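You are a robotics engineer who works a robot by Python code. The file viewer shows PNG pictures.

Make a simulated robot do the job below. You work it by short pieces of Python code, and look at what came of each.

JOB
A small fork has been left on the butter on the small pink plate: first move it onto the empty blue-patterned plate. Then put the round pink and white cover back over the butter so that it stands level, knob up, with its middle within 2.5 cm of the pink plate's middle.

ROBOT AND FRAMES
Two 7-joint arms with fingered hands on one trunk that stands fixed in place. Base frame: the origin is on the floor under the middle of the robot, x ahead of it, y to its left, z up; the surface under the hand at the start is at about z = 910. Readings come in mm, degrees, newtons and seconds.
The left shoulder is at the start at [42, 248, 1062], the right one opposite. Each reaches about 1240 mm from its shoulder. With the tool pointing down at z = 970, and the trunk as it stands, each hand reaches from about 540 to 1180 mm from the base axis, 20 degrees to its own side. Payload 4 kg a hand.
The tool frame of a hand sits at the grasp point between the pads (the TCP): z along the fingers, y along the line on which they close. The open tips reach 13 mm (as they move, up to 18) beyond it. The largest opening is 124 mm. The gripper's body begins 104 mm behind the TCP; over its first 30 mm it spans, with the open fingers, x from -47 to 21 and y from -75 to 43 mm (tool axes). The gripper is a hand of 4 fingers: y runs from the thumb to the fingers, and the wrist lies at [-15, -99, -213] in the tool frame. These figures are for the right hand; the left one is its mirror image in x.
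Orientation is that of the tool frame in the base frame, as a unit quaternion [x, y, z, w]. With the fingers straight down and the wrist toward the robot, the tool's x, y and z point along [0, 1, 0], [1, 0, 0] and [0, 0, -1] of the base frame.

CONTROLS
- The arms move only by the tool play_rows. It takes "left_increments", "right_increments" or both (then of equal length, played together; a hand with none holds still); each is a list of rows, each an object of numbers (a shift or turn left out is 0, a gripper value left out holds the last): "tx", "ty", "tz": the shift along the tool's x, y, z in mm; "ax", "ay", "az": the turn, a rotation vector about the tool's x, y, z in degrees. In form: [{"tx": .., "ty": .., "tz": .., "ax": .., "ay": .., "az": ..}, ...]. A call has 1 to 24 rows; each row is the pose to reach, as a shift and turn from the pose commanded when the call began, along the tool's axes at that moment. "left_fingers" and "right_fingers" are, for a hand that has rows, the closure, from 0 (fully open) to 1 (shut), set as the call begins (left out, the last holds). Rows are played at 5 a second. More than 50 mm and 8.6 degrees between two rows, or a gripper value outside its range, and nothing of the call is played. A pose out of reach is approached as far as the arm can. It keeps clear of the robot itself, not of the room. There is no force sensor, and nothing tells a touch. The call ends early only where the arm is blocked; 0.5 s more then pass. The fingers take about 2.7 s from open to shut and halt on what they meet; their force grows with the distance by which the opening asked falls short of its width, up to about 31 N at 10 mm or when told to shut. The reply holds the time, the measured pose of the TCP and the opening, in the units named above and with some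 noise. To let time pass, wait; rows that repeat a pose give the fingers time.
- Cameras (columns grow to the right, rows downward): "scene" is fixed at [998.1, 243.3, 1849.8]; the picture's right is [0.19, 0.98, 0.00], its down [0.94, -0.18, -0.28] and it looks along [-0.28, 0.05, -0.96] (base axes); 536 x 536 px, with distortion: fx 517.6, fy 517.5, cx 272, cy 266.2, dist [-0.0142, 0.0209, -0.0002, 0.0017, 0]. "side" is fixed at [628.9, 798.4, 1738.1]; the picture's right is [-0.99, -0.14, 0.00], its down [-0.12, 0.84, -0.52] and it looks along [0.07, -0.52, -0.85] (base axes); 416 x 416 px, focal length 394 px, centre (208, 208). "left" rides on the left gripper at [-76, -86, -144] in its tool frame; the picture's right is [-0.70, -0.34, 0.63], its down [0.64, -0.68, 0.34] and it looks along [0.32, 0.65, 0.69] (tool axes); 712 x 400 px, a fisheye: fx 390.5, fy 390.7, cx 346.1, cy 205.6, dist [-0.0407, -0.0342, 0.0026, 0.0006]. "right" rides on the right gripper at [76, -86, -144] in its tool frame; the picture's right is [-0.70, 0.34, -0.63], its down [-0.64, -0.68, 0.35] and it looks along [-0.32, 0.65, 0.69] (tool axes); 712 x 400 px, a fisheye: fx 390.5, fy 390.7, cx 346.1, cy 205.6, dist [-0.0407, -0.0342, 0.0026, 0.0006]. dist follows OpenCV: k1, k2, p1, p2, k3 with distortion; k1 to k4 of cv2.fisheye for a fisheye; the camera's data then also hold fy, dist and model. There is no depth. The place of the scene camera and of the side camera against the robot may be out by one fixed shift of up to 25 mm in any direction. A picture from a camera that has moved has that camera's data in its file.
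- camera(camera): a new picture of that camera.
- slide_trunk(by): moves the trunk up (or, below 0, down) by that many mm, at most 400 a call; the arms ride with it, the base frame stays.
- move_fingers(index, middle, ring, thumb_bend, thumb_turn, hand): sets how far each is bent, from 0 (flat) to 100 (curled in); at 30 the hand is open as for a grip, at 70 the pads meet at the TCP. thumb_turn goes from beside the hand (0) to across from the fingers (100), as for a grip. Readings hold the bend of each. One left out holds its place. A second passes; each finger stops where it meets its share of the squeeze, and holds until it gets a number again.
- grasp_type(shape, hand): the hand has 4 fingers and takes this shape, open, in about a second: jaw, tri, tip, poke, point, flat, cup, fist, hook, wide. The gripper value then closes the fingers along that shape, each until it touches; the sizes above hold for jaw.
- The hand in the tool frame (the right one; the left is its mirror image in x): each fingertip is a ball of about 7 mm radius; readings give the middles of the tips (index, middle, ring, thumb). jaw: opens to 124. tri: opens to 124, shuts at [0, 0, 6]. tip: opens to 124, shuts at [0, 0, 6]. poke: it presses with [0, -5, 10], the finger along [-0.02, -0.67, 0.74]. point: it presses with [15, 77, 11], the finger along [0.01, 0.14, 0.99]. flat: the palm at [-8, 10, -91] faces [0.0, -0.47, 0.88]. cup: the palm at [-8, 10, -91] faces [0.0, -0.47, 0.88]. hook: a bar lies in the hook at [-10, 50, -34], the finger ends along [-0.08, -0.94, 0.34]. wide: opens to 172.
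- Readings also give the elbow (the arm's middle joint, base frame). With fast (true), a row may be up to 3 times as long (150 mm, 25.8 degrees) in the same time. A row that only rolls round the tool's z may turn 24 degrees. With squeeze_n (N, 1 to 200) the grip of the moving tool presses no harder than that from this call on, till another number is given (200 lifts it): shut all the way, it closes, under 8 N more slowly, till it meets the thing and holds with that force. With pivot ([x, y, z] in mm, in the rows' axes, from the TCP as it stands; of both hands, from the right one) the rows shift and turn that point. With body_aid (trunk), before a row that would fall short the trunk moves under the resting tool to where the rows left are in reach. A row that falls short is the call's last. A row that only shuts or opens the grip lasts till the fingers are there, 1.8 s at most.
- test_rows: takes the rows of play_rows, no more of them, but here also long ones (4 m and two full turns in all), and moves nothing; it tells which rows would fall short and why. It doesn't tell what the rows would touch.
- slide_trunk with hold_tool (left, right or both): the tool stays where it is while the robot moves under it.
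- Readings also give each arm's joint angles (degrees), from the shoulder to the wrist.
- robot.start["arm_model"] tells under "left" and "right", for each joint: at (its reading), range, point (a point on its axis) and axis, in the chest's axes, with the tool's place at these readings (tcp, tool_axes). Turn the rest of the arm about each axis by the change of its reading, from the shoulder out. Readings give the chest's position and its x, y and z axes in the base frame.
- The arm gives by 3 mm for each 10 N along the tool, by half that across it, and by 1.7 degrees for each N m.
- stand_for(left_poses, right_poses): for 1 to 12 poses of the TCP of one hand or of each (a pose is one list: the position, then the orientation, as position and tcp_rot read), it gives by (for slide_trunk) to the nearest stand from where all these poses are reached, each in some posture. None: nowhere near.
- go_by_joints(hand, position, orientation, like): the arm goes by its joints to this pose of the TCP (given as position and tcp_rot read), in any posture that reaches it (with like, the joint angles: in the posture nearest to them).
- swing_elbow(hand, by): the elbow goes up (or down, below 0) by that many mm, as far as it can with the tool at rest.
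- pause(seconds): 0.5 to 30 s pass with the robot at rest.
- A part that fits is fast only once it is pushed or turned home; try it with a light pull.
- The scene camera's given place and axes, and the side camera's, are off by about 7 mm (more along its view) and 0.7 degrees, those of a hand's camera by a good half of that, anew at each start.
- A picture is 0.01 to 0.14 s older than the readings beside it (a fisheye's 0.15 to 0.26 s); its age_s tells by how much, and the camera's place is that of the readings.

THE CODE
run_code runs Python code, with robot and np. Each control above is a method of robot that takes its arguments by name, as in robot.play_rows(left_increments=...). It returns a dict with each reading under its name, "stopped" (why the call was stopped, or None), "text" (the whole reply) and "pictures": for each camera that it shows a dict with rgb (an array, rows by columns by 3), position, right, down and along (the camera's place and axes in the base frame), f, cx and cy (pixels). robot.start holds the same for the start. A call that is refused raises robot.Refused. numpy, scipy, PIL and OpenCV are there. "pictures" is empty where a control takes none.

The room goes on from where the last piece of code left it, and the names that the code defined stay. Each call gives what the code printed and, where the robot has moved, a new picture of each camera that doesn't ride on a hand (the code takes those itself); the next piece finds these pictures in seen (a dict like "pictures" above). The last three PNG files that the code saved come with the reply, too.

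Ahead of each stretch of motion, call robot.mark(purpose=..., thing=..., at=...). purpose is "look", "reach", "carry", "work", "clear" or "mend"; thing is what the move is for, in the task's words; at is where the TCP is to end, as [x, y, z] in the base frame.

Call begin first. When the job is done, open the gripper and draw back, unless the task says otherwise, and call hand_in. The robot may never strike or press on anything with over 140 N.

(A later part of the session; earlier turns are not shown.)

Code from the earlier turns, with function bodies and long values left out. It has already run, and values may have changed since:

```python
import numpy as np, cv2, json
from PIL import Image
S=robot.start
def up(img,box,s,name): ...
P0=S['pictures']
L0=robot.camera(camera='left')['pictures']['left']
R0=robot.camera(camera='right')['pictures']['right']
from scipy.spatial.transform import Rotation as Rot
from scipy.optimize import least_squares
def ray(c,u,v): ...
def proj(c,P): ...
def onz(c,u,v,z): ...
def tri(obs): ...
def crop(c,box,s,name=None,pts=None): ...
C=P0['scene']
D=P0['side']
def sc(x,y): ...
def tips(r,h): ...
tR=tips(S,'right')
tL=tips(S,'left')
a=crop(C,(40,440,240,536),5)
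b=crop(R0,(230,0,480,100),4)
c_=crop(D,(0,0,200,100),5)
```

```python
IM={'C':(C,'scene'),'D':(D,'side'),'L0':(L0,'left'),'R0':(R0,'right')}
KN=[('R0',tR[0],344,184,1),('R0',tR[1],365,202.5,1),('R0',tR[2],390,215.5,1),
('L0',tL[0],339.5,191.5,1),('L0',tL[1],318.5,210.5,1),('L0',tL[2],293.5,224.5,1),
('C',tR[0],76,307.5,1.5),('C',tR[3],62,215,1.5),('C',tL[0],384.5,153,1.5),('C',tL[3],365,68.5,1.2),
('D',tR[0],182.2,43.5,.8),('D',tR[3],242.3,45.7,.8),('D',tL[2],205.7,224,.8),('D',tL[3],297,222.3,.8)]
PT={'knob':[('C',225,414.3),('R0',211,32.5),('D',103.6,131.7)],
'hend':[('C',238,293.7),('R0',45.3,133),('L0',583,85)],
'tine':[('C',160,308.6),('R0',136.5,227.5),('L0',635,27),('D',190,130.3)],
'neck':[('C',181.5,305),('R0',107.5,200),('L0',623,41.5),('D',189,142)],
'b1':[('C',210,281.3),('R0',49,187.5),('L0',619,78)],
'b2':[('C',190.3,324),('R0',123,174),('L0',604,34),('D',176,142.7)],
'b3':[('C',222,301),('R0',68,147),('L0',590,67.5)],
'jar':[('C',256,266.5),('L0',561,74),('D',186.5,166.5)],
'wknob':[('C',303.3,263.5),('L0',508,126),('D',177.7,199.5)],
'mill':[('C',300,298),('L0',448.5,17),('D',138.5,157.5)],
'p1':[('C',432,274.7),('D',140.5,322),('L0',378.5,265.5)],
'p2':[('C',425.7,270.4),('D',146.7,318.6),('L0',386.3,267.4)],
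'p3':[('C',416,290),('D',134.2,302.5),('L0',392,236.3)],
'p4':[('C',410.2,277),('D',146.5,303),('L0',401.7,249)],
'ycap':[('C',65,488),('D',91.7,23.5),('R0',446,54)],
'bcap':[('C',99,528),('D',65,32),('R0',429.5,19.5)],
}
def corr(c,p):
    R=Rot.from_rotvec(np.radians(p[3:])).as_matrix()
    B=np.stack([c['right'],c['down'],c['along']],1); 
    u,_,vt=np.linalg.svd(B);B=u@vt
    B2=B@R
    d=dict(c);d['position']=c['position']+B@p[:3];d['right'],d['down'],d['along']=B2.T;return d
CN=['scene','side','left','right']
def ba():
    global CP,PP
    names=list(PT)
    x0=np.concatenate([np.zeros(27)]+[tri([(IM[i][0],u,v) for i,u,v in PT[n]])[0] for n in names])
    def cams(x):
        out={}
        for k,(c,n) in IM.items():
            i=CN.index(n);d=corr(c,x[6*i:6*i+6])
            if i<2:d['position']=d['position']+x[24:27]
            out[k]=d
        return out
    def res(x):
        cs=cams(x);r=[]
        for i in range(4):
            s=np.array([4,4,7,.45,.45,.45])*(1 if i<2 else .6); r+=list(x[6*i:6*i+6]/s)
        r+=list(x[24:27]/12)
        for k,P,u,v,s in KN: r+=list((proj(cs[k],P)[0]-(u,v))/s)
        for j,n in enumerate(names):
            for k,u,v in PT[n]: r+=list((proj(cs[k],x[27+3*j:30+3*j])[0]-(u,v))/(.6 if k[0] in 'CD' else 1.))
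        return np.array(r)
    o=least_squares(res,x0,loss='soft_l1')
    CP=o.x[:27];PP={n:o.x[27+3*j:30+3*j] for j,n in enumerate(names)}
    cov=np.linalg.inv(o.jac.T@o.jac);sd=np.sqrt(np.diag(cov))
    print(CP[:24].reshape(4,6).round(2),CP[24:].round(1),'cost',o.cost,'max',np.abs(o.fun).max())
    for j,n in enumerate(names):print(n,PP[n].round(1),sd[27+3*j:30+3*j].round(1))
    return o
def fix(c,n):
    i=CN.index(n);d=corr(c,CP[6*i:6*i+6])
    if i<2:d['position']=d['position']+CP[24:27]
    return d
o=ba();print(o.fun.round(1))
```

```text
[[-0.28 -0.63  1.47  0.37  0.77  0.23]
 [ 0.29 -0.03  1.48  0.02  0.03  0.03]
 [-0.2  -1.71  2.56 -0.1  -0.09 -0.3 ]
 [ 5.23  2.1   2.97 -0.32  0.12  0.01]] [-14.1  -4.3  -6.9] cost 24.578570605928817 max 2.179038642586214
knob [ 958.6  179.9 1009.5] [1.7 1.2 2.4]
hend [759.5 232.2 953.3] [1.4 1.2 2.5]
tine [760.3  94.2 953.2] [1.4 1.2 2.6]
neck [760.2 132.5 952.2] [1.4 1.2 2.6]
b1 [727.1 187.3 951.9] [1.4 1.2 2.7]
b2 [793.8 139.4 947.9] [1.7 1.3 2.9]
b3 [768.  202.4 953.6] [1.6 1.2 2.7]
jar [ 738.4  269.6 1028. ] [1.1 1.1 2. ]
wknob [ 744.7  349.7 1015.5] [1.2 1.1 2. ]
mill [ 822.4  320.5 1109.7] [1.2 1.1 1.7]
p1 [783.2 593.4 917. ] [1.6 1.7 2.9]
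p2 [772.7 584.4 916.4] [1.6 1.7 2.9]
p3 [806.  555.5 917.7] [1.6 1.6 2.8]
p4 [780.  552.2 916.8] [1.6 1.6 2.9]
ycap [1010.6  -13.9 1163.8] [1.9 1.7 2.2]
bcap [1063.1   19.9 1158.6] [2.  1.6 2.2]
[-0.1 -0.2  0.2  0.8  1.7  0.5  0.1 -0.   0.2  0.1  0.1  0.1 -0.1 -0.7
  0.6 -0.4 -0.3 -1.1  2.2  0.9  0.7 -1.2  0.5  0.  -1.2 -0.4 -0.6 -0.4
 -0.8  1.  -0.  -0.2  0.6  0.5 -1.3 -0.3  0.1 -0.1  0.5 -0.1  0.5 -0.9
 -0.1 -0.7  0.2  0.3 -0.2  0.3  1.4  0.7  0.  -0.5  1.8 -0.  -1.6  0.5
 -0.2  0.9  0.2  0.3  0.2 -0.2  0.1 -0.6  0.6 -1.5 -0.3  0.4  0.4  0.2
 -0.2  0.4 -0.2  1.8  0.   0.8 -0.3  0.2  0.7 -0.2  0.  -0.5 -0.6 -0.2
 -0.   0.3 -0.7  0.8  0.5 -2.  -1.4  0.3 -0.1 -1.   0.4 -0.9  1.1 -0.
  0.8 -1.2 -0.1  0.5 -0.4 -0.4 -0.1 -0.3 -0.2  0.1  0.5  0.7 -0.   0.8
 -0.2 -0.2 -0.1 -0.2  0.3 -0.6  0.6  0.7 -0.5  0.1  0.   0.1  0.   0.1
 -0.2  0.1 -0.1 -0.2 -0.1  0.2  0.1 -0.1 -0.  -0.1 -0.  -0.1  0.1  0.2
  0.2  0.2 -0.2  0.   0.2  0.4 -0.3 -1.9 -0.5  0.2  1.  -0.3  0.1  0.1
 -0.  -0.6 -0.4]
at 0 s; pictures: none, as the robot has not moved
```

```python
Cc=fix(C,'scene');Dc=fix(D,'side');Rc=fix(R0,'right');Lc=fix(L0,'left')
def circ(cx,cy,z,r,n=60):
    t=np.linspace(0,2*np.pi,n,endpoint=False);return np.stack([cx+r*np.cos(t),cy+r*np.sin(t),z+0*t],1)
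def fitcirc(obs,x0):
    def res(x): return [np.linalg.norm(onz(c,u,v,x[2])[:2]-x[:2])-x[3] for c,pts in obs for u,v in pts]
    o=least_squares(res,x0);return o.x.round(1),np.round(o.fun,1)
print('pink',fitcirc([(Cc,[(201,269.7),(237.5,303),(200,341.3),(165,305),(175,332),(228,330),(228,281),(176,280)]),(Rc,[(86,134),(141.5,195),(87,257.5),(29.3,195),(120,146),(48,241),(45,152),(124,242)]),(Lc,[(656,76),(620,111),(574,60),(590,103),(645,101),(645,53)]),(Dc,[(162.5,158),(212.7,158),(175,175.5),(202,175)])],[760,165,925,65]))
print('blue',fitcirc([(Cc,[(368,272),(418,225),(477,281),(427,329.7)]),(Dc,[(92.3,316),(145,264.3),(190.5,308),(136,360.7)]),(Lc,[(401,183.5),(454,243),(382,327.5),(329,268)])],[785,570,930,100]))
print('blue in',fitcirc([(Cc,[(393,275),(418,251),(448,279),(423,304)]),(Dc,[(118,313),(144,287.3),(167.3,310),(140.5,336)]),(Lc,[(397,220),(422.5,250),(386,292),(360.5,261)])],[785,570,930,50]))
print('cover top',fitcirc([(Cc,[(198,415),(226,386.5),(254.7,415),(226,444.7)]),(Rc,[(170.5,38),(197,16.5),(238.7,52),(212,71.5),(185,61)]),(Dc,[(86.7,139),(107,123.5),(123.5,136),(104,151.3)])],[958,180,990,45]))
print('cover band',fitcirc([(Rc,[(149,55),(160,80),(180,94),(203,99),(222,96)]),(Dc,[(86,155),(102,163.7),(120,160),(133,148)]),(Lc,[(480,17),(500,24.5),(520,21),(540,9)])],[958,180,960,65]))
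print('cover bottom',fitcirc([(Rc,[(145,100),(165,117),(188,122.3)]),(Dc,[(96,171.5),(110,175.5),(124,172)]),(Lc,[(495,42),(513,46),(535,39.5),(548,28)])],[958,180,912,65]))
for n,(u,v) in dict(b1=(210,281.3),b2=(190.3,324),b3=(222,301),b4=(177,299),h1=(237.5,291),h2=(238.8,296.5)).items(): print(n,onz(Cc,u,v,950).round(1))
for n,(u,v) in dict(b1=(49,187.5),b2=(123,174),b3=(68,147),b4=(107,215.5),h1=(42,136),h2=(48,130)).items(): print(n,onz(Rc,u,v,950).round(1))
for z in [912,915,920,925,930]:print(z,onz(Rc,50,199.5,z).round(1),onz(Rc,104,225,z).round(1),onz(Lc,622.5,91.5,z).round(1),onz(Cc,223,308,z).round(1))
print('knob r',[onz(Cc,u,v,1009).round(1) for u,v in[(218,414.5),(232.3,414.5),(225,407),(225,422)]])
print('cover outline',[onz(Cc,u,v,935).round(1) for u,v in[(190.3,417),(265.7,416),(227,377),(228,455)]])
print('jar r',[onz(Cc,u,v,1028).round(1) for u,v in[(242.5,267),(269.5,267)]])
```

```text
pink (array([759.5, 163.3, 921.3,  66. ]), array([ 0.9, -0.4,  0. ,  0.1,  1.1,  1.3, -0.5,  1.6,  0.3, -0.3,  0.2,
       -0.3,  1.7, -0.7,  0.2,  0.9,  0. ,  1.3, -1.1,  3.2, -0.7, -3.2,
       -0.9, -0.3, -3.8, -0.7]))
blue (array([784.3, 570.8, 929. , 100.5]), array([-0.3, -0.6, -0.3, -0.4,  0.1, -0.4, -0.3, -0.5,  0.3,  0.9,  0.8,
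        0.8]))
blue in (array([783.7, 570.6, 918.1,  51. ]), array([ 0.2,  0. , -0.1,  0.2,  0.2,  0.4, -0.1, -0.2, -0.5, -0.4,  0.4,
       -0.1]))
cover top (array([959.7, 180.4, 991.2,  44.3]), array([ 0.8, -0.2,  0.1,  0.1,  0.1, -1.1, -0.5, -0.8, -1.4,  0.1,  0.5,
        1.1,  1.1]))
cover band (array([956.3, 180.2, 962.5,  60.4]), array([-1.1, -1.6, -1.8, -1.6, -0.1,  1.5,  0.5, -1. ,  2.6, -1.5, -0.1,
        0.4,  3.8]))
cover bottom (array([956.3, 181.1, 917.4,  62.3]), array([-0.8,  0.5,  1.1, -1.3, -0.2,  0.2,  1.2,  1.3, -0.6, -1.4]))
b1 [726.7 187.4 950. ]
b2 [796.2 141.4 950. ]
b3 [766.2 202.4 950. ]
b4 [747.6 125.  950. ]
h1 [753.5 232.4 950. ]
h2 [763.8 232.9 950. ]
b1 [726.9 187.6 950. ]
b2 [792.5 139.2 950. ]
b3 [770.3 202.6 950. ]
b4 [749.6 124.  950. ]
h1 [756.7 233.8 950. ]
h2 [766.  233.9 950. ]
912 [728.7 189.7 912. ] [752.1 125.3 912. ] [733.1 180.  912. ] [770.3 200.4 912. ]
915 [728.  188.8 915. ] [751.2 124.9 915. ] [731.5 181.5 915. ] [771.  200.6 915. ]
920 [726.8 187.3 920. ] [749.6 124.3 920. ] [728.9 184.1 920. ] [772.1 200.8 920. ]
925 [725.6 185.8 925. ] [748.1 123.6 925. ] [726.3 186.6 925. ] [773.3 201.  925. ]
930 [724.3 184.4 930. ] [746.6 123.  930. ] [723.7 189.2 930. ] [774.4 201.2 930. ]
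knob r [array([ 956.9,  168.7, 1009. ]), array([ 961.1,  190.4, 1009. ]), array([ 947.9,  181.2, 1009. ]), array([ 969.9,  177.5, 1009. ])]
cover outline [array([949.6, 116.1, 935. ]), array([972.3, 240.9, 935. ]), array([896.2, 187.9, 935. ]), array([1021.2,  168. ,  935. ])]
jar r [array([ 735.2,  248.1, 1028. ]), array([ 743.6,  291.6, 1028. ])]
at 0 s; pictures: none, as the robot has not moved
```

```python
from scipy.interpolate import CubicSpline, PchipInterpolator
from scipy.spatial.transform import Slerp
DOWN=Rot.from_matrix(np.array([[0,1,0],[1,0,0],[0,0,-1.]]).T)
CMD={h:(np.array(S[h+'_position']),Rot.from_quat(S[h+'_tcp_rot'])) for h in('left','right')}
def path(h,wps,R1=None,step=36,n=None,rot_span=(0,1)):
    p0,Ra=CMD[h];R1=Ra if R1 is None else R1
    W=np.array([p0]+[np.array(w,float) for w in wps])
    s=np.r_[0,np.cumsum(np.linalg.norm(np.diff(W,axis=0),axis=1))]
    f=PchipInterpolator(s,W);ss=np.linspace(0,s[-1],400);Q=f(ss)
    L=np.r_[0,np.cumsum(np.linalg.norm(np.diff(Q,axis=0),axis=1))]
    ang=np.degrees((Ra.inv()*R1).magnitude())
    if n is None:n=int(min(24,max(2,np.ceil(L[-1]*1.3/step),np.ceil(ang*1.3/7/(rot_span[1]-rot_span[0])))))
    t=np.linspace(0,1,1001);v=np.minimum(1,np.minimum(t/.18+.1,(1-t)/.3+.05));e=np.r_[0,np.cumsum(v[1:])];e/=e[-1]
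    u=np.interp(np.arange(1,n+1)/n,t,e)
    Ps=np.stack([np.interp(u*L[-1],L,Q[:,k]) for k in range(3)],1)
    Rs=Slerp([0,1],Rot.concatenate([Ra,R1]))(np.clip((u-rot_span[0])/(rot_span[1]-rot_span[0]),0,1))
    return Ps,Rs
def rows(h,Ps,Rs):
    p0,Ra=CMD[h];out=[]
    for i,p in enumerate(Ps):
        t=Ra.inv().apply(p-p0);a=np.degrees((Ra.inv()*Rs[i]).as_rotvec())
        out.append(dict(zip(['tx','ty','tz','ax','ay','az'],[float(x) for x in np.r_[t,a]])))
    return out
def show(r,h):
    print('stopped',r['stopped'],'t',r['time_s'],h,r[h+'_position'],r[h+'_tcp_rot'],'w',r[h+'_gripper_width'],'bend',r[h+'_bend'],'tips',r[h+'_fingertips'],'elbow',r[h+'_elbow'],'cmd',CMD[h][0].round(1))
def play(h,Ps,Rs,fingers=None,**kw):
    global last
    a={h+'_increments':rows(h,Ps,Rs)}
    if fingers is not None:a[h+'_fingers']=fingers
    last=robot.play_rows(**a,**kw);CMD[h]=(np.array(Ps[-1]),Rs[len(Ps)-1]);show(last,h)
    if last['stopped']:print(last['text'])
    return last
Ps,Rs=path('left',[(670,320,1160),(735,232,1110),(758,218,1050),(760,218,1020)],DOWN)
print(Ps.round(0))
print(robot.test_rows(left_increments=rows('left',Ps,Rs))['text'])
Q=np.array([(670,320,1160),(735,232,1110),(760,218,1020),(760,218,957),(745,218,1060),(690,320,1100),(720,500,1060),(784,625,1000),(784,625,930)],float)
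print(robot.test_rows(left_increments=rows('left',Q,[DOWN]*len(Q)))['text'])
Q=np.array([(850,130,1110),(958,180,1050),(958,180,1007),(958,180,1070),(760,163,1080),(760,163,1015),(720,50,1150)],float)
print(robot.test_rows(right_increments=rows('right',Q,[DOWN]*len(Q)))['text'])
print('vinegar cap',tri([(Cc,148,494),(Dc,71.5,58)]),'soy cap',tri([(Cc,190,514),(Dc,45,58.5)]))
```

```text
[[ 594.  469. 1199.]
 [ 603.  449. 1196.]
 [ 616.  420. 1191.]
 [ 630.  390. 1183.]
 [ 646.  361. 1174.]
 [ 662.  333. 1165.]
 [ 679.  306. 1155.]
 [ 696.  279. 1144.]
 [ 715.  254. 1131.]
 [ 733.  233. 1112.]
 [ 748.  223. 1085.]
 [ 757.  218. 1058.]
 [ 759.  218. 1038.]
 [ 760.  218. 1025.]
 [ 760.  218. 1020.]]
every row is in reach
left fingertips at the last pose, as now bent (base frame): [[828.0, 209.0, 1017.0], [828.0, 226.0, 1017.0], [829.0, 243.0, 1022.0], [690.0, 217.0, 1021.0]]
every row is in reach
left fingertips at the last pose, as now bent (base frame): [[852.0, 616.0, 928.0], [852.0, 633.0, 928.0], [853.0, 650.0, 933.0], [714.0, 624.0, 931.0]]
every row is in reach
right fingertips at the last pose, as now bent (base frame): [[789.0, 57.0, 1147.0], [789.0, 40.0, 1147.0], [790.0, 23.0, 1152.0], [651.0, 49.0, 1151.0]]
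vinegar cap (array([1038.3,   75.5, 1131.9]), [1.2, 1.2]) soy cap (array([1067.2,  130.6, 1169.9]), [0.5, 0.5])
at 0 s; pictures: scene, side
```

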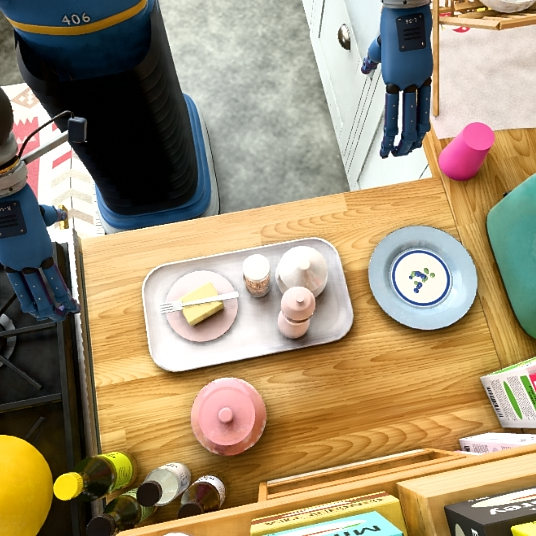

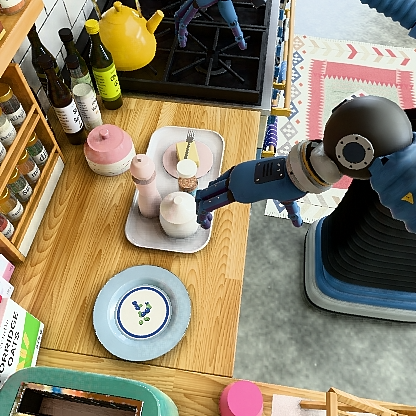

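```python
robot.mark(purpose='reach',thing='small fork',at=[760,218,957])
r1=play('left',Ps,Rs,fingers=0.72)
L1=robot.camera(camera='left')['pictures']['left'];R1=robot.camera(camera='right')['pictures']['right']
L1c=fix(L1,'left');R1c=fix(R1,'right')
t1=tips(r1,'left')
key=[PP[k] for k in('hend','tine','neck','b1','b2','b3')]
crop(L1,(0,0,712,400),2,'a.png',pts=proj(L1c,np.vstack([key,t1])))
crop(R1,(0,0,260,280),4,'b.png',pts=proj(R1c,np.vstack([key,t1])))
print(proj(L1c,key),proj(L1c,t1),proj(R1c,t1))
```

```text
stopped None t 4.0 left [758.3, 217.7, 1020.9] [0.707, 0.707, -0.001, -0.001] w 34.8 bend [59.0, 59.0, 59.0, 59.0, 100.0] tips [[-8.4, 23.7, 5.1], [8.0, 24.0, 4.4], [25.6, 24.7, 0.2], [-0.3, -25.6, 7.1]] elbow [335.2, 577.0, 1343.3] cmd [ 760.  218. 1020.]
[[414.66876741 324.11453044]
 [589.42090938 178.31873117]
 [543.79017759 222.02762328]
 [499.71320285 326.37883666]
 [505.94249101 193.16276533]
 [445.91665779 285.66111833]] [[369.03499646 248.76252516]
 [345.05433241 267.07767079]
 [316.23964236 283.3379268 ]
 [398.20308021 341.77435501]] [[ 77.33213717  96.45749477]
 [ 67.66035298  84.66415951]
 [ 58.71227491  69.90312926]
 [ 33.21338553 127.68554938]]
at 4 s; pictures: scene, side, a.png, b.png
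```

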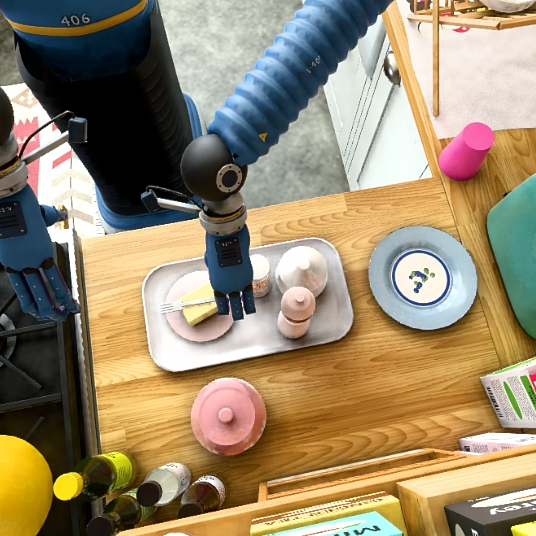

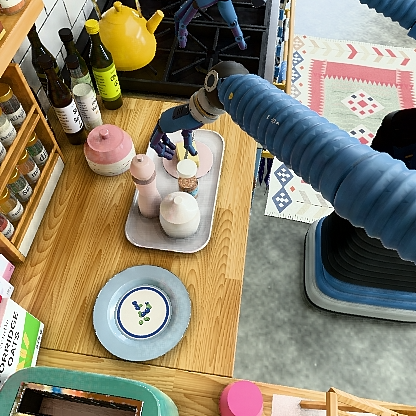

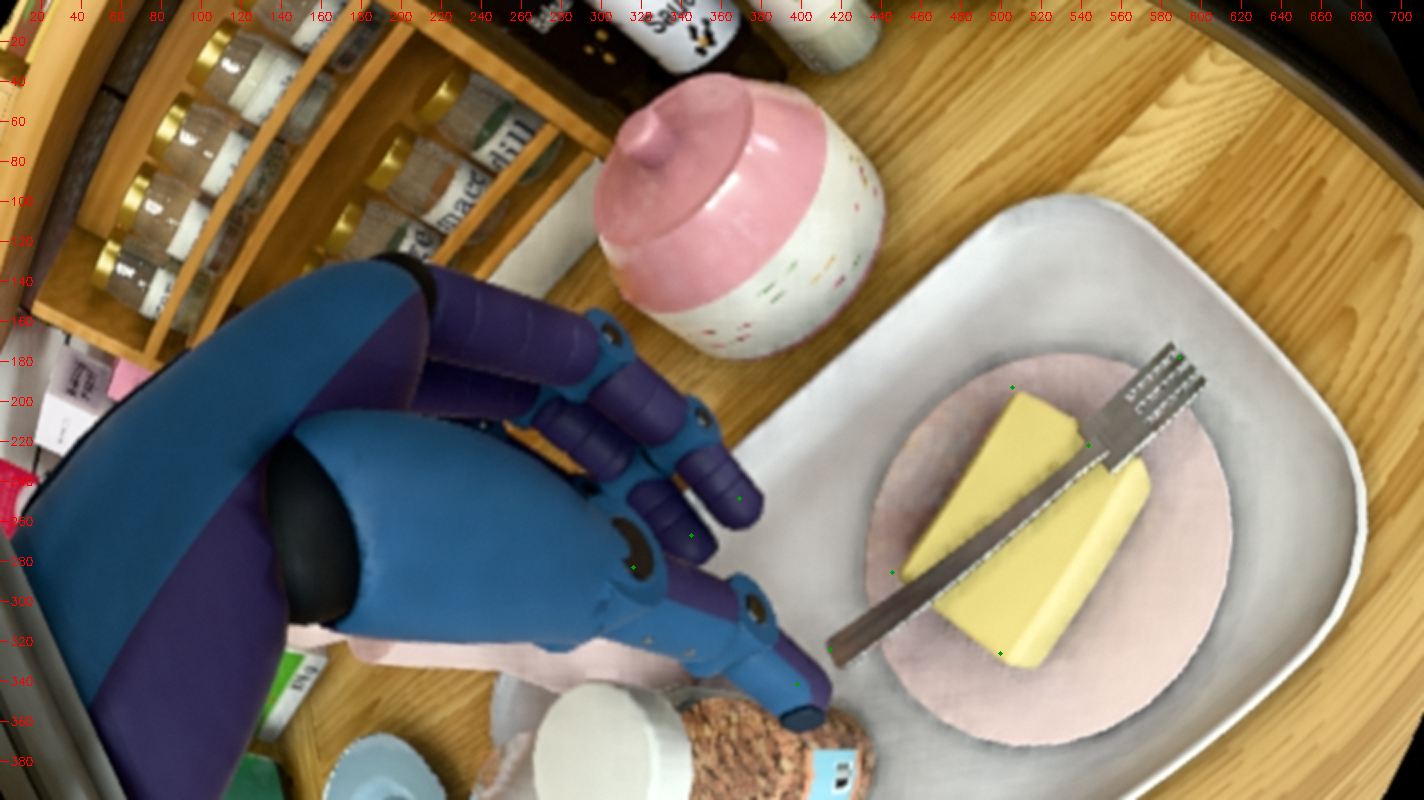

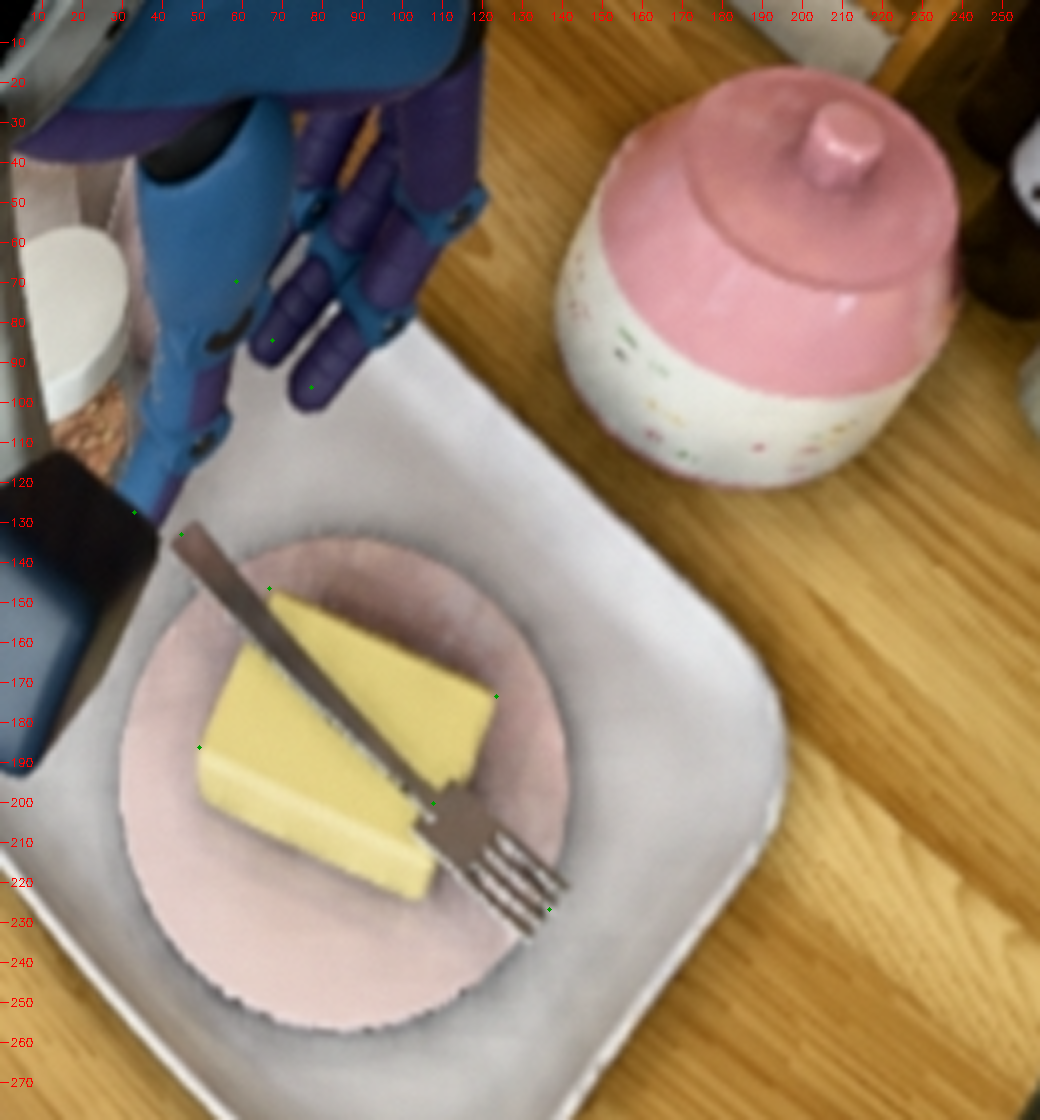

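```python
crop(L1,(400,160,620,350),6,'a.png')
crop(L1,(290,20,450,190),6,'b.png')
C1=seen['scene'];D1=seen['side']
a=crop(D1,(145,125,215,185),10,pts=proj(fix(D1,'side'),t1)); b=crop(L1,(320,220,460,340),5,pts=proj(L1c,t1))
Image.fromarray(np.hstack([a,b])).save('c.png')
```

```text
at 4 s; pictures: a.png, b.png, c.png
```

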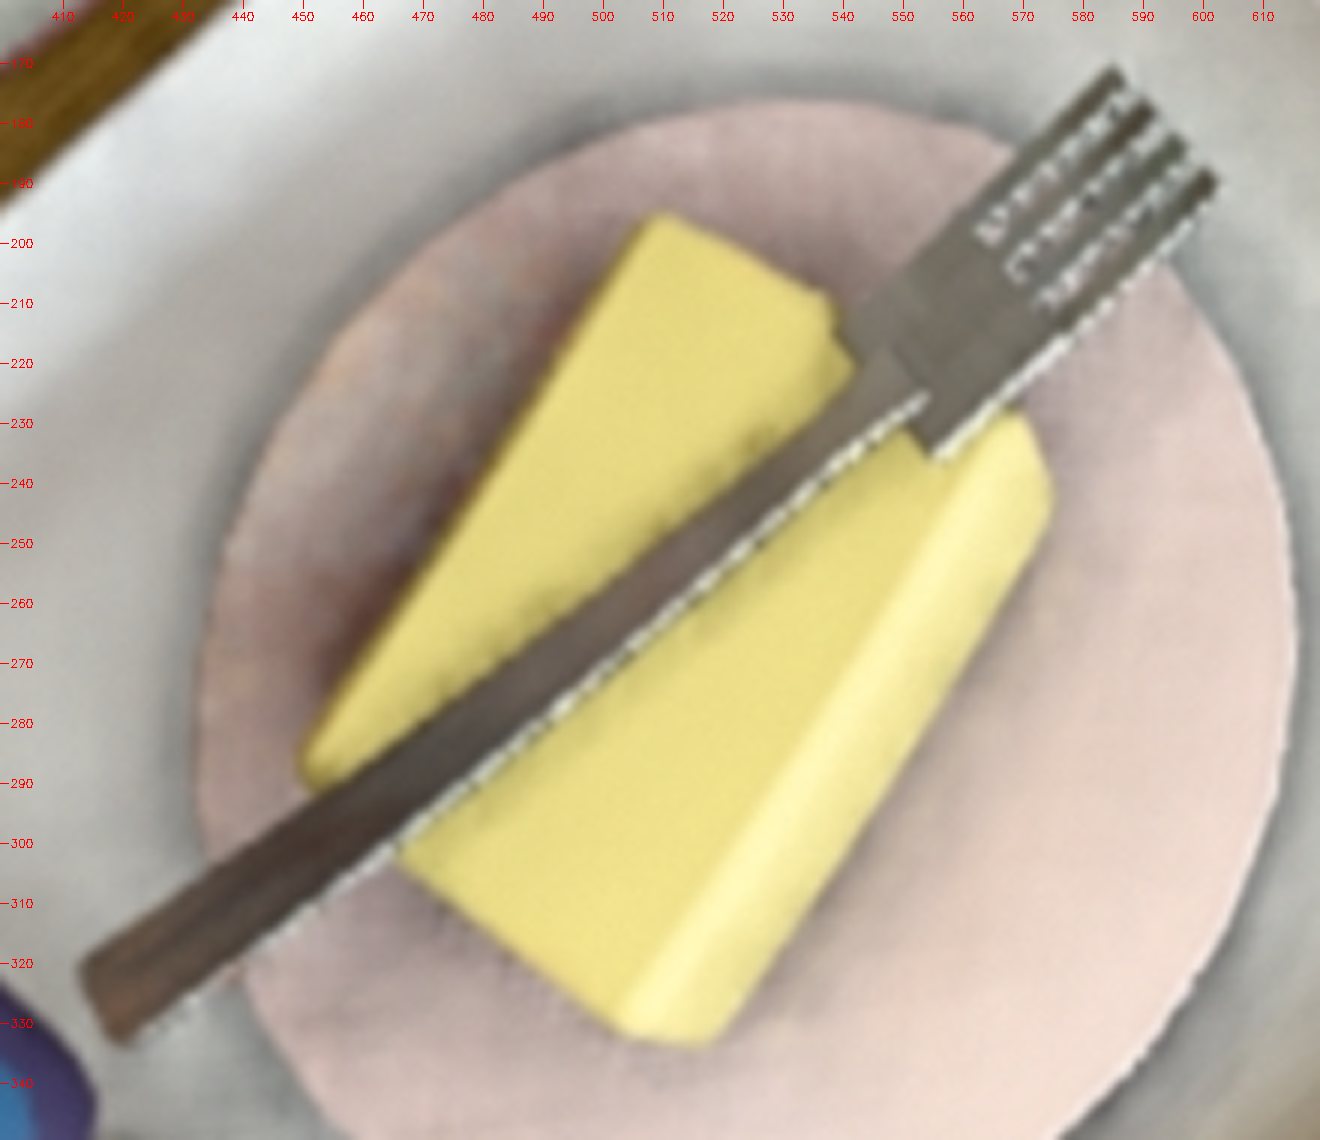

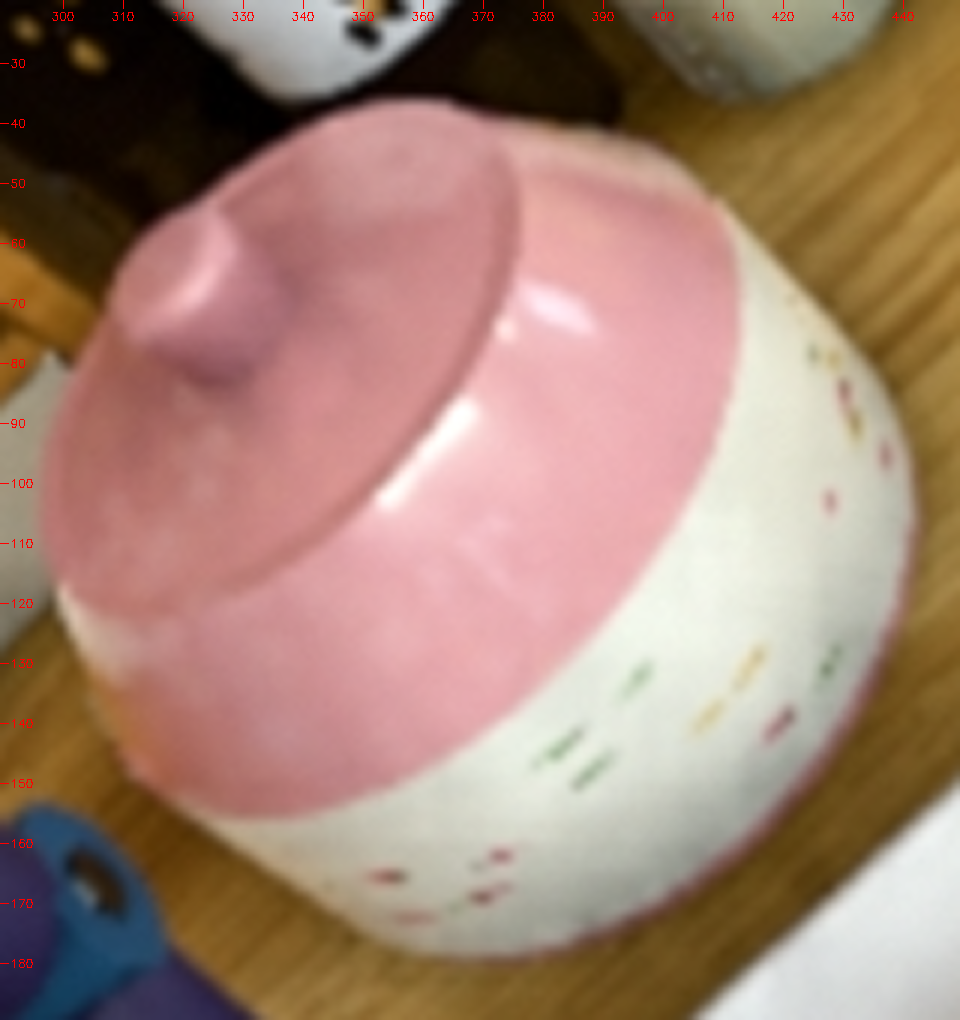

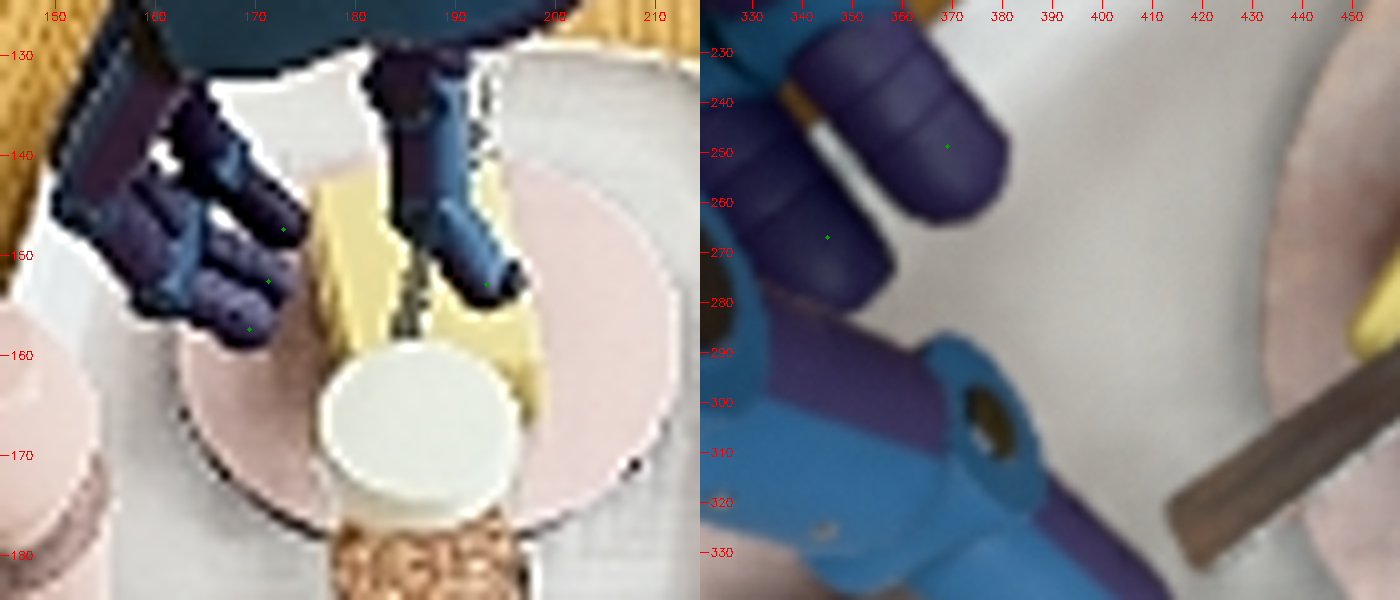

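```python
IM['L1']=(L1,'left')
PT['hend'].append(('L1',416,327));PT['tine'].append(('L1',593.5,180));PT['neck'].append(('L1',546.3,225))
PT['b1'].append(('L1',504,329.5));PT['b2'].append(('L1',509,195));PT['b3'].append(('L1',449.5,287));PT['knob'].append(('L1',317.5,65))
PT['s1']=[('L1',419.7,140.3),('R0',163,108.5)];PT['s2']=[('L1',427.7,130),('R0',170.5,113.5)];PT['s3']=[('L1',428,103),('R0',188,111.3)]
PT['h1']=[('L1',420,334),('R0',42,136),('C',237.5,291)];PT['h2']=[('L1',412.5,320.5),('R0',48,130),('C',238.8,296.5)]
KN+=[('L1',t1[0],368.5,251,1),('L1',t1[1],346,270,1.5),('R0',t1[0],77.5,96.7,1),('R0',t1[1],67.5,85.5,1),('D',t1[0],173,146.8,.6),('D',t1[2],169.2,157,.6),('D',t1[3],193,152.8,.6)]
o=ba()
print(robot.camera(camera='left').keys())
```

```text
[[-0.01 -0.91  1.65  0.35  0.75  0.27]
 [ 0.11 -0.28  2.18 -0.01  0.04  0.06]
 [-1.03 -2.47  5.25 -0.15  0.09 -0.08]
 [ 5.54  0.95  2.33 -0.62  0.04 -0.09]] [-14.1  -4.1  -7.2] cost 31.824464330379136 max 2.3067610816463175
knob [ 958.3  180.3 1008.4] [1.2 0.8 1.2]
hend [759.1 232.7 952.4] [0.9 0.8 1.6]
tine [759.6  93.9 951.4] [0.9 0.7 1.8]
neck [759.7 133.  950.5] [0.9 0.7 1.7]
b1 [726.3 187.3 950. ] [0.8 0.7 2. ]
b2 [793.4 139.4 945.8] [1.2 0.7 2.2]
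b3 [768.1 202.2 951.4] [1.1 0.8 2.1]
jar [ 738.2  270.2 1027.3] [0.9 0.9 1.7]
wknob [ 744.6  350.2 1015. ] [0.9 1.1 1.8]
mill [ 822.2  320.9 1108.7] [1.  1.  1.4]
p1 [783.4 593.4 916.6] [1.3 1.4 2.5]
p2 [772.9 584.5 916. ] [1.3 1.4 2.5]
p3 [806.  555.5 917.2] [1.3 1.3 2.4]
p4 [780.1 552.3 916.4] [1.3 1.3 2.5]
ycap [1010.3  -13.9 1163. ] [1.5 1.3 1.8]
bcap [1063.    19.7 1157.4] [1.4 1.2 1.7]
s1 [898.4 165.4 923.9] [5.8 1.3 6.8]
s2 [900.8 154.5 923.9] [5.6 1.1 6.6]
s3 [909.6 138.8 938.1] [5.2 0.9 5.6]
h1 [754.1 232.7 952.4] [0.9 0.9 2. ]
h2 [764.3 233.1 952.1] [0.9 0.9 1.9]
dict_keys(['stopped', 'text', 'taken', 'pictures'])
at 4 s; pictures: none, as the robot has not moved
```

```python
Ps,Rs=path('left',[(760.3,219.7,985),(760.3,219.7,953.8)],DOWN,n=5)
r2=play('left',Ps,Rs)
L2=robot.camera(camera='left')['pictures']['left'];R2=robot.camera(camera='right')['pictures']['right']
L2c=fix(L2,'left');R2c=fix(R2,'right')
t2=tips(r2,'left');print(t2.round(1))
key=[PP[k] for k in('h1','h2','tine','neck','b1','b2','b3')]
crop(L2,(260,80,620,400),3,'a.png',pts=proj(L2c,np.vstack([key,t2])))
crop(R2,(0,60,200,260),5,'b.png',pts=proj(R2c,np.vstack([key,t2])))
```

```text
stopped None t 5.5 left [759.8, 217.9, 957.0] [0.707, 0.707, -0.001, -0.001] w 34.8 bend [59.0, 59.0, 59.0, 59.0, 100.0] tips [[-8.4, 23.7, 5.1], [8.0, 24.0, 4.4], [25.6, 24.7, 0.2], [-0.3, -25.6, 7.1]] elbow [353.0, 578.6, 1319.4] cmd [760.3 219.7 953.8]
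[[783.5 209.5 951.8]
 [783.8 225.9 952.5]
 [784.5 243.5 956.7]
 [734.2 217.6 950. ]]
at 5 s; pictures: scene, side, a.png, b.png
```

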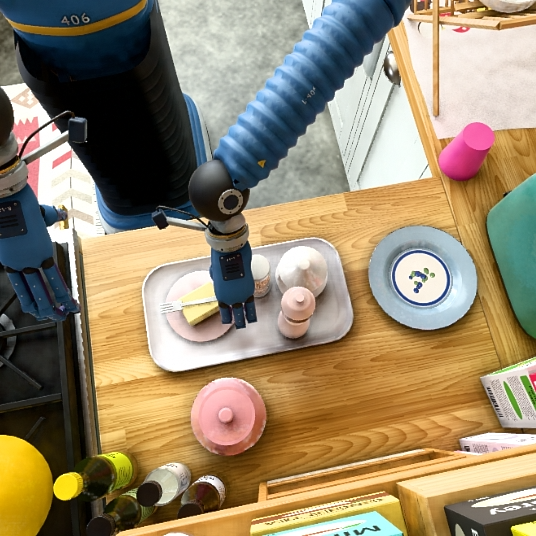

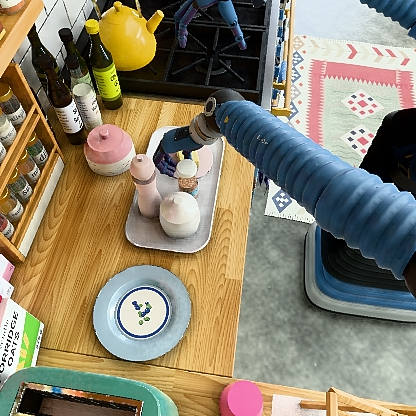

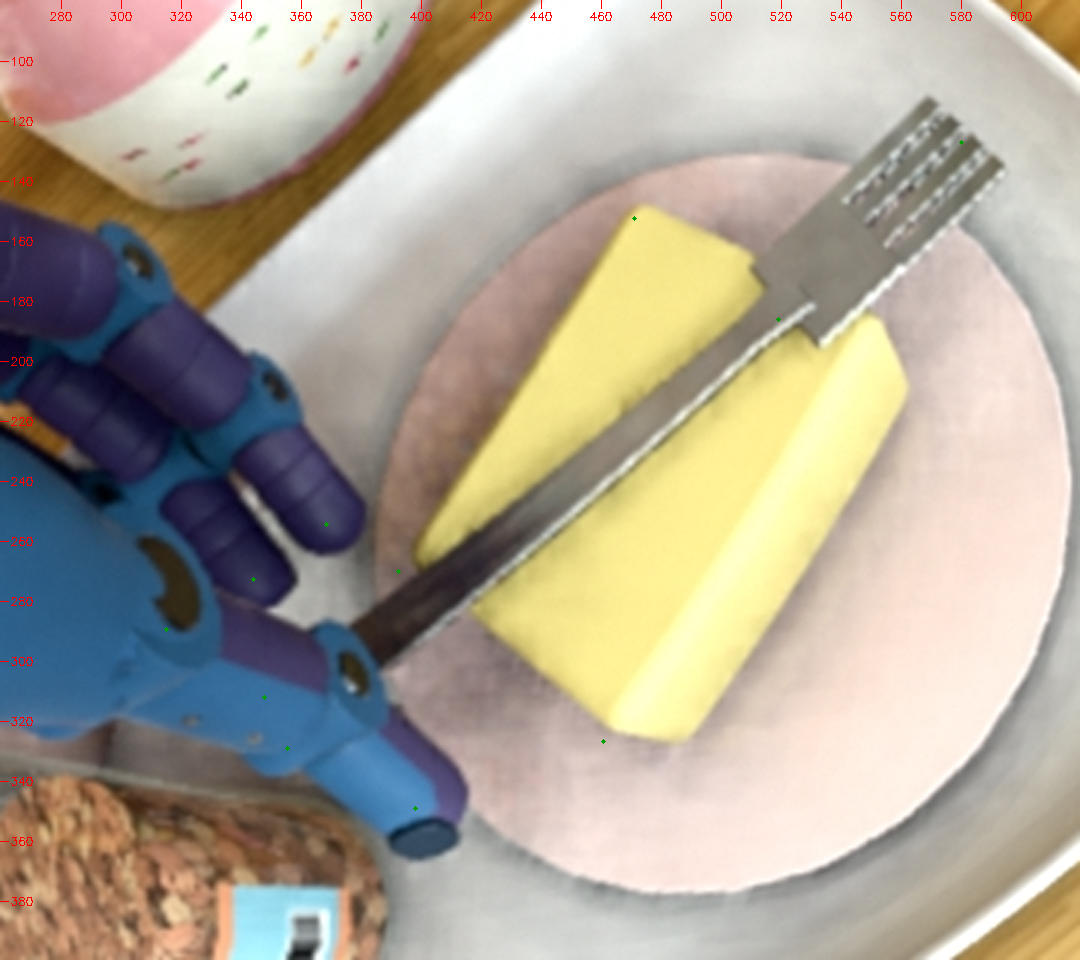

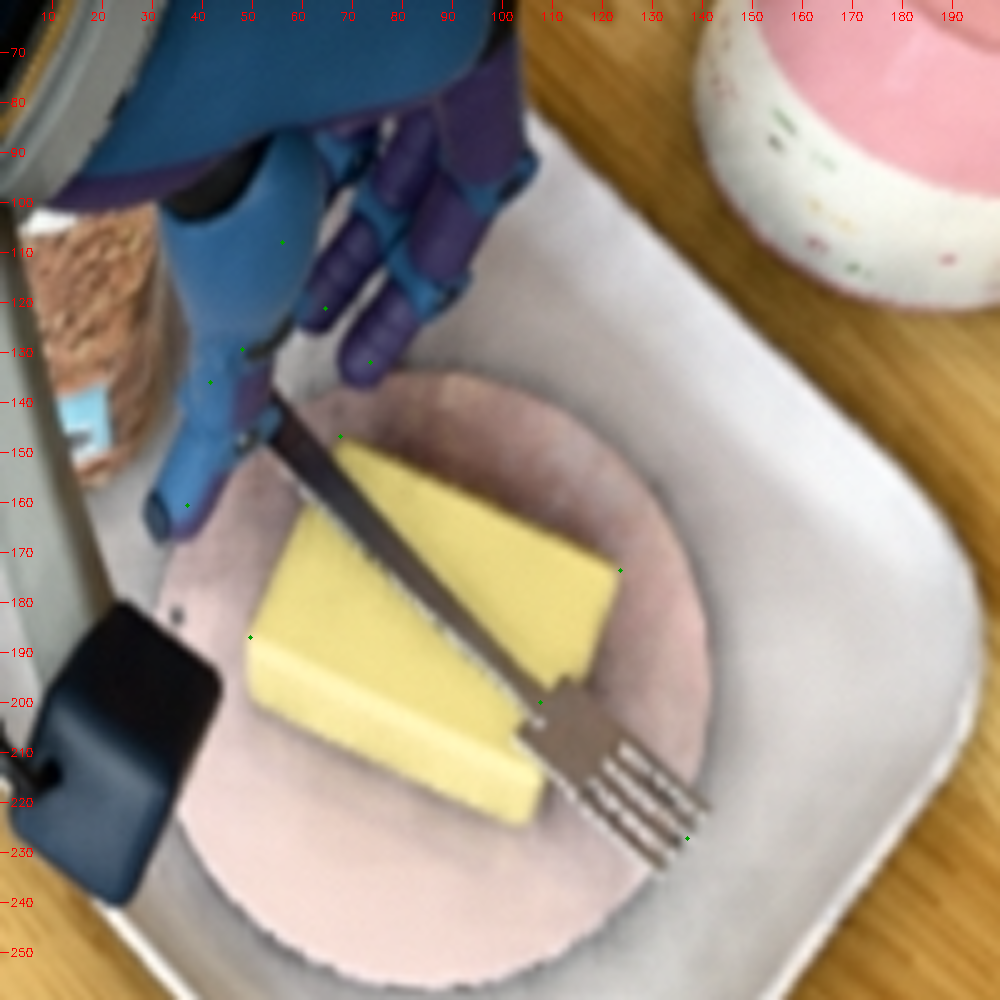

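```python
def tcp_from_cam(c,h):
    c0=L0 if h=='left' else R0
    B=lambda c:Rot.from_matrix(np.stack([c['right'],c['down'],c['along']],1))
    T0=Rot.from_quat(S[h+'_tcp_rot']);off=T0.inv().apply(c0['position']-np.array(S[h+'_position']));Rr=T0.inv()*B(c0)
    T=B(c)*Rr.inv();return (c['position']-T.apply(off)).round(1),np.degrees((DOWN.inv()*T).as_rotvec()).round(2)
print(tcp_from_cam(L1,'left'),tcp_from_cam(L2,'left'))
for i in range(3):
    L2=robot.camera(camera='left')['pictures']['left'];print(tcp_from_cam(L2,'left'))
a=crop(D,(150,130,220,220),7);b=crop(seen['side'],(150,130,220,220),7)
a2=crop(C,(210,240,280,330),7);b2=crop(seen['scene'],(210,240,280,330),7)
Image.fromarray(np.vstack([np.hstack([a,b]),np.hstack([a2,b2])])).save('a.png')
L2c=fix(L2,'left')
crop(L2,(0,0,712,400),2,'b.png',pts=proj(L2c,np.vstack([key,t2])))
```

```text
(array([ 757.2,  218.3, 1021.4]), array([ 0.23, -0.13,  0.  ])) (array([759.9, 216.7, 957.4]), array([ 0.22, -0.2 , -0.01]))
(array([759.9, 216.7, 957.4]), array([ 0.22, -0.2 , -0.01]))
(array([759.9, 216.7, 957.4]), array([ 0.22, -0.2 , -0.01]))
(array([759.9, 216.7, 957.4]), array([ 0.22, -0.2 , -0.01]))
at 5 s; pictures: a.png, b.png
```

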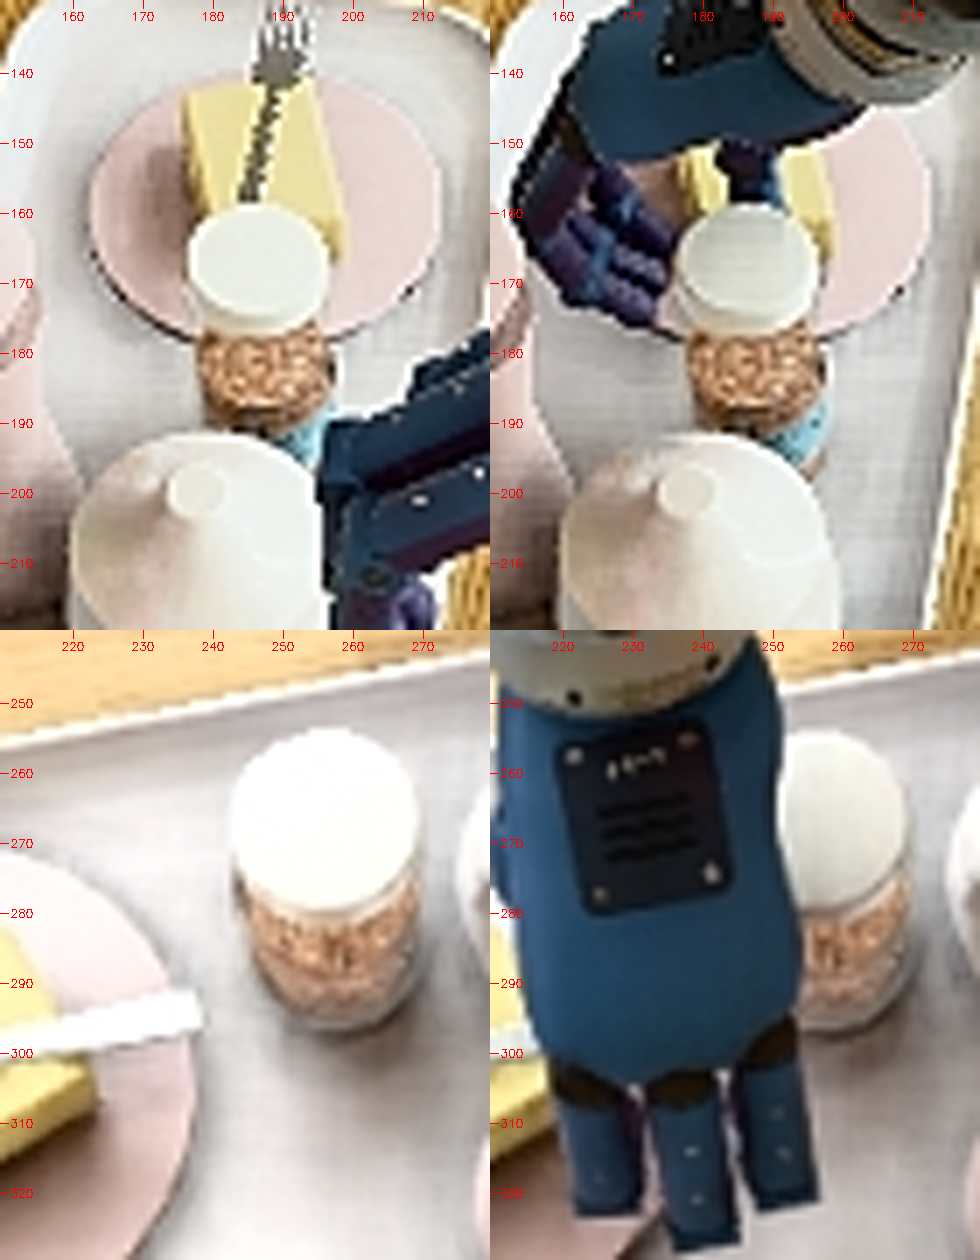

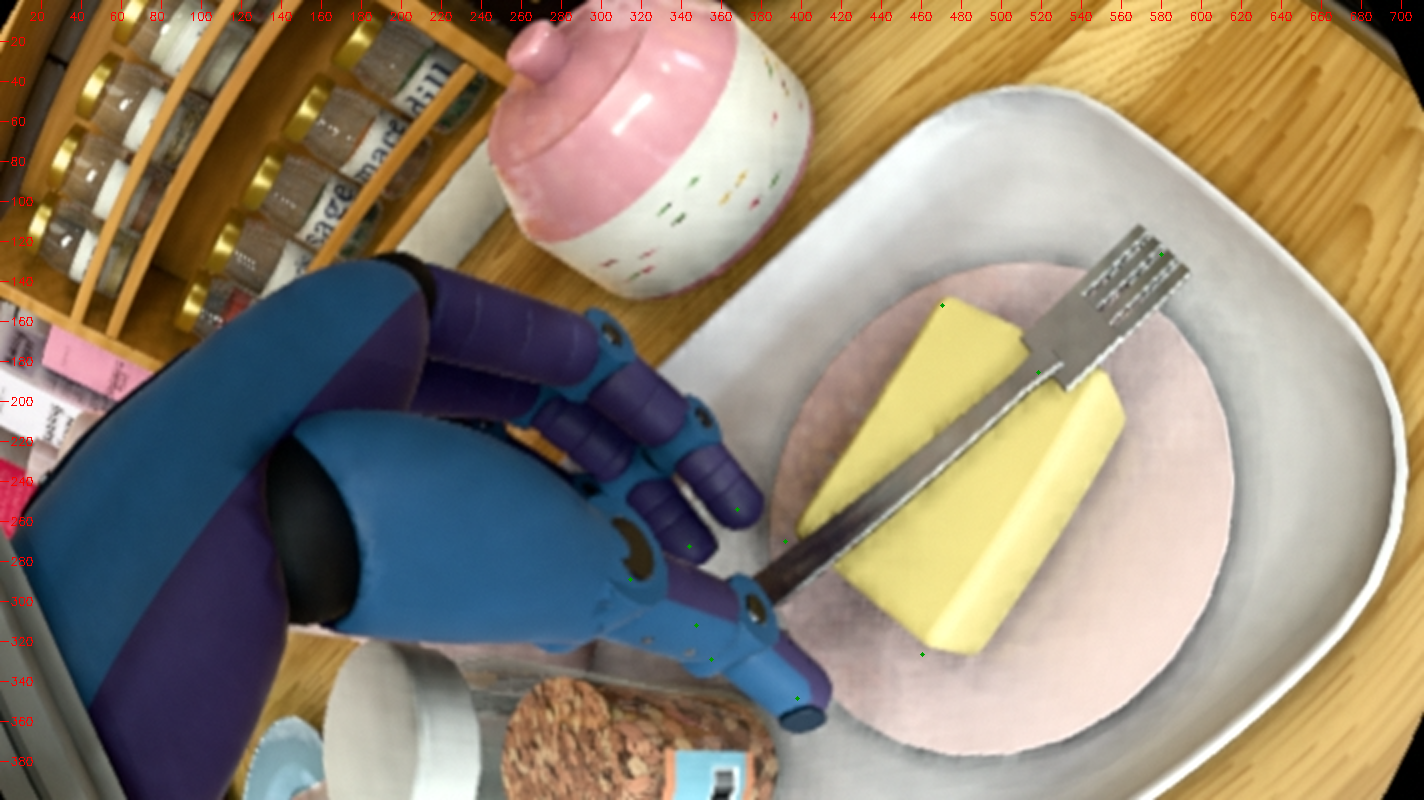

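```python
p=np.array([759.6,220.3,952.0])
r3=play('left',[p]*5,[DOWN]*5,fingers=1.0,squeeze_n=12)
L3=robot.camera(camera='left')['pictures']['left'];R3=robot.camera(camera='right')['pictures']['right']
t3=tips(r3,'left');print(t3.round(1))
crop(L3,(260,80,620,400),3,'a.png')
crop(R3,(0,60,200,260),5,'b.png')
```

```text
stopped None t 6.9 left [760.2, 218.4, 954.1] [0.707, 0.707, -0.001, -0.001] w 10.4 bend [67.0, 66.0, 70.0, 66.0, 100.0] tips [[-8.4, 12.2, 5.4], [9.0, 11.8, 5.3], [25.3, 7.6, -1.1], [-0.7, -11.5, 7.1]] elbow [349.2, 580.8, 1318.1] cmd [759.6 220.3 952. ]
[[772.4 210.  948.7]
 [772.  227.4 948.8]
 [767.8 243.7 955.2]
 [748.7 217.7 947. ]]
at 7 s; pictures: scene, side, a.png, b.png
```

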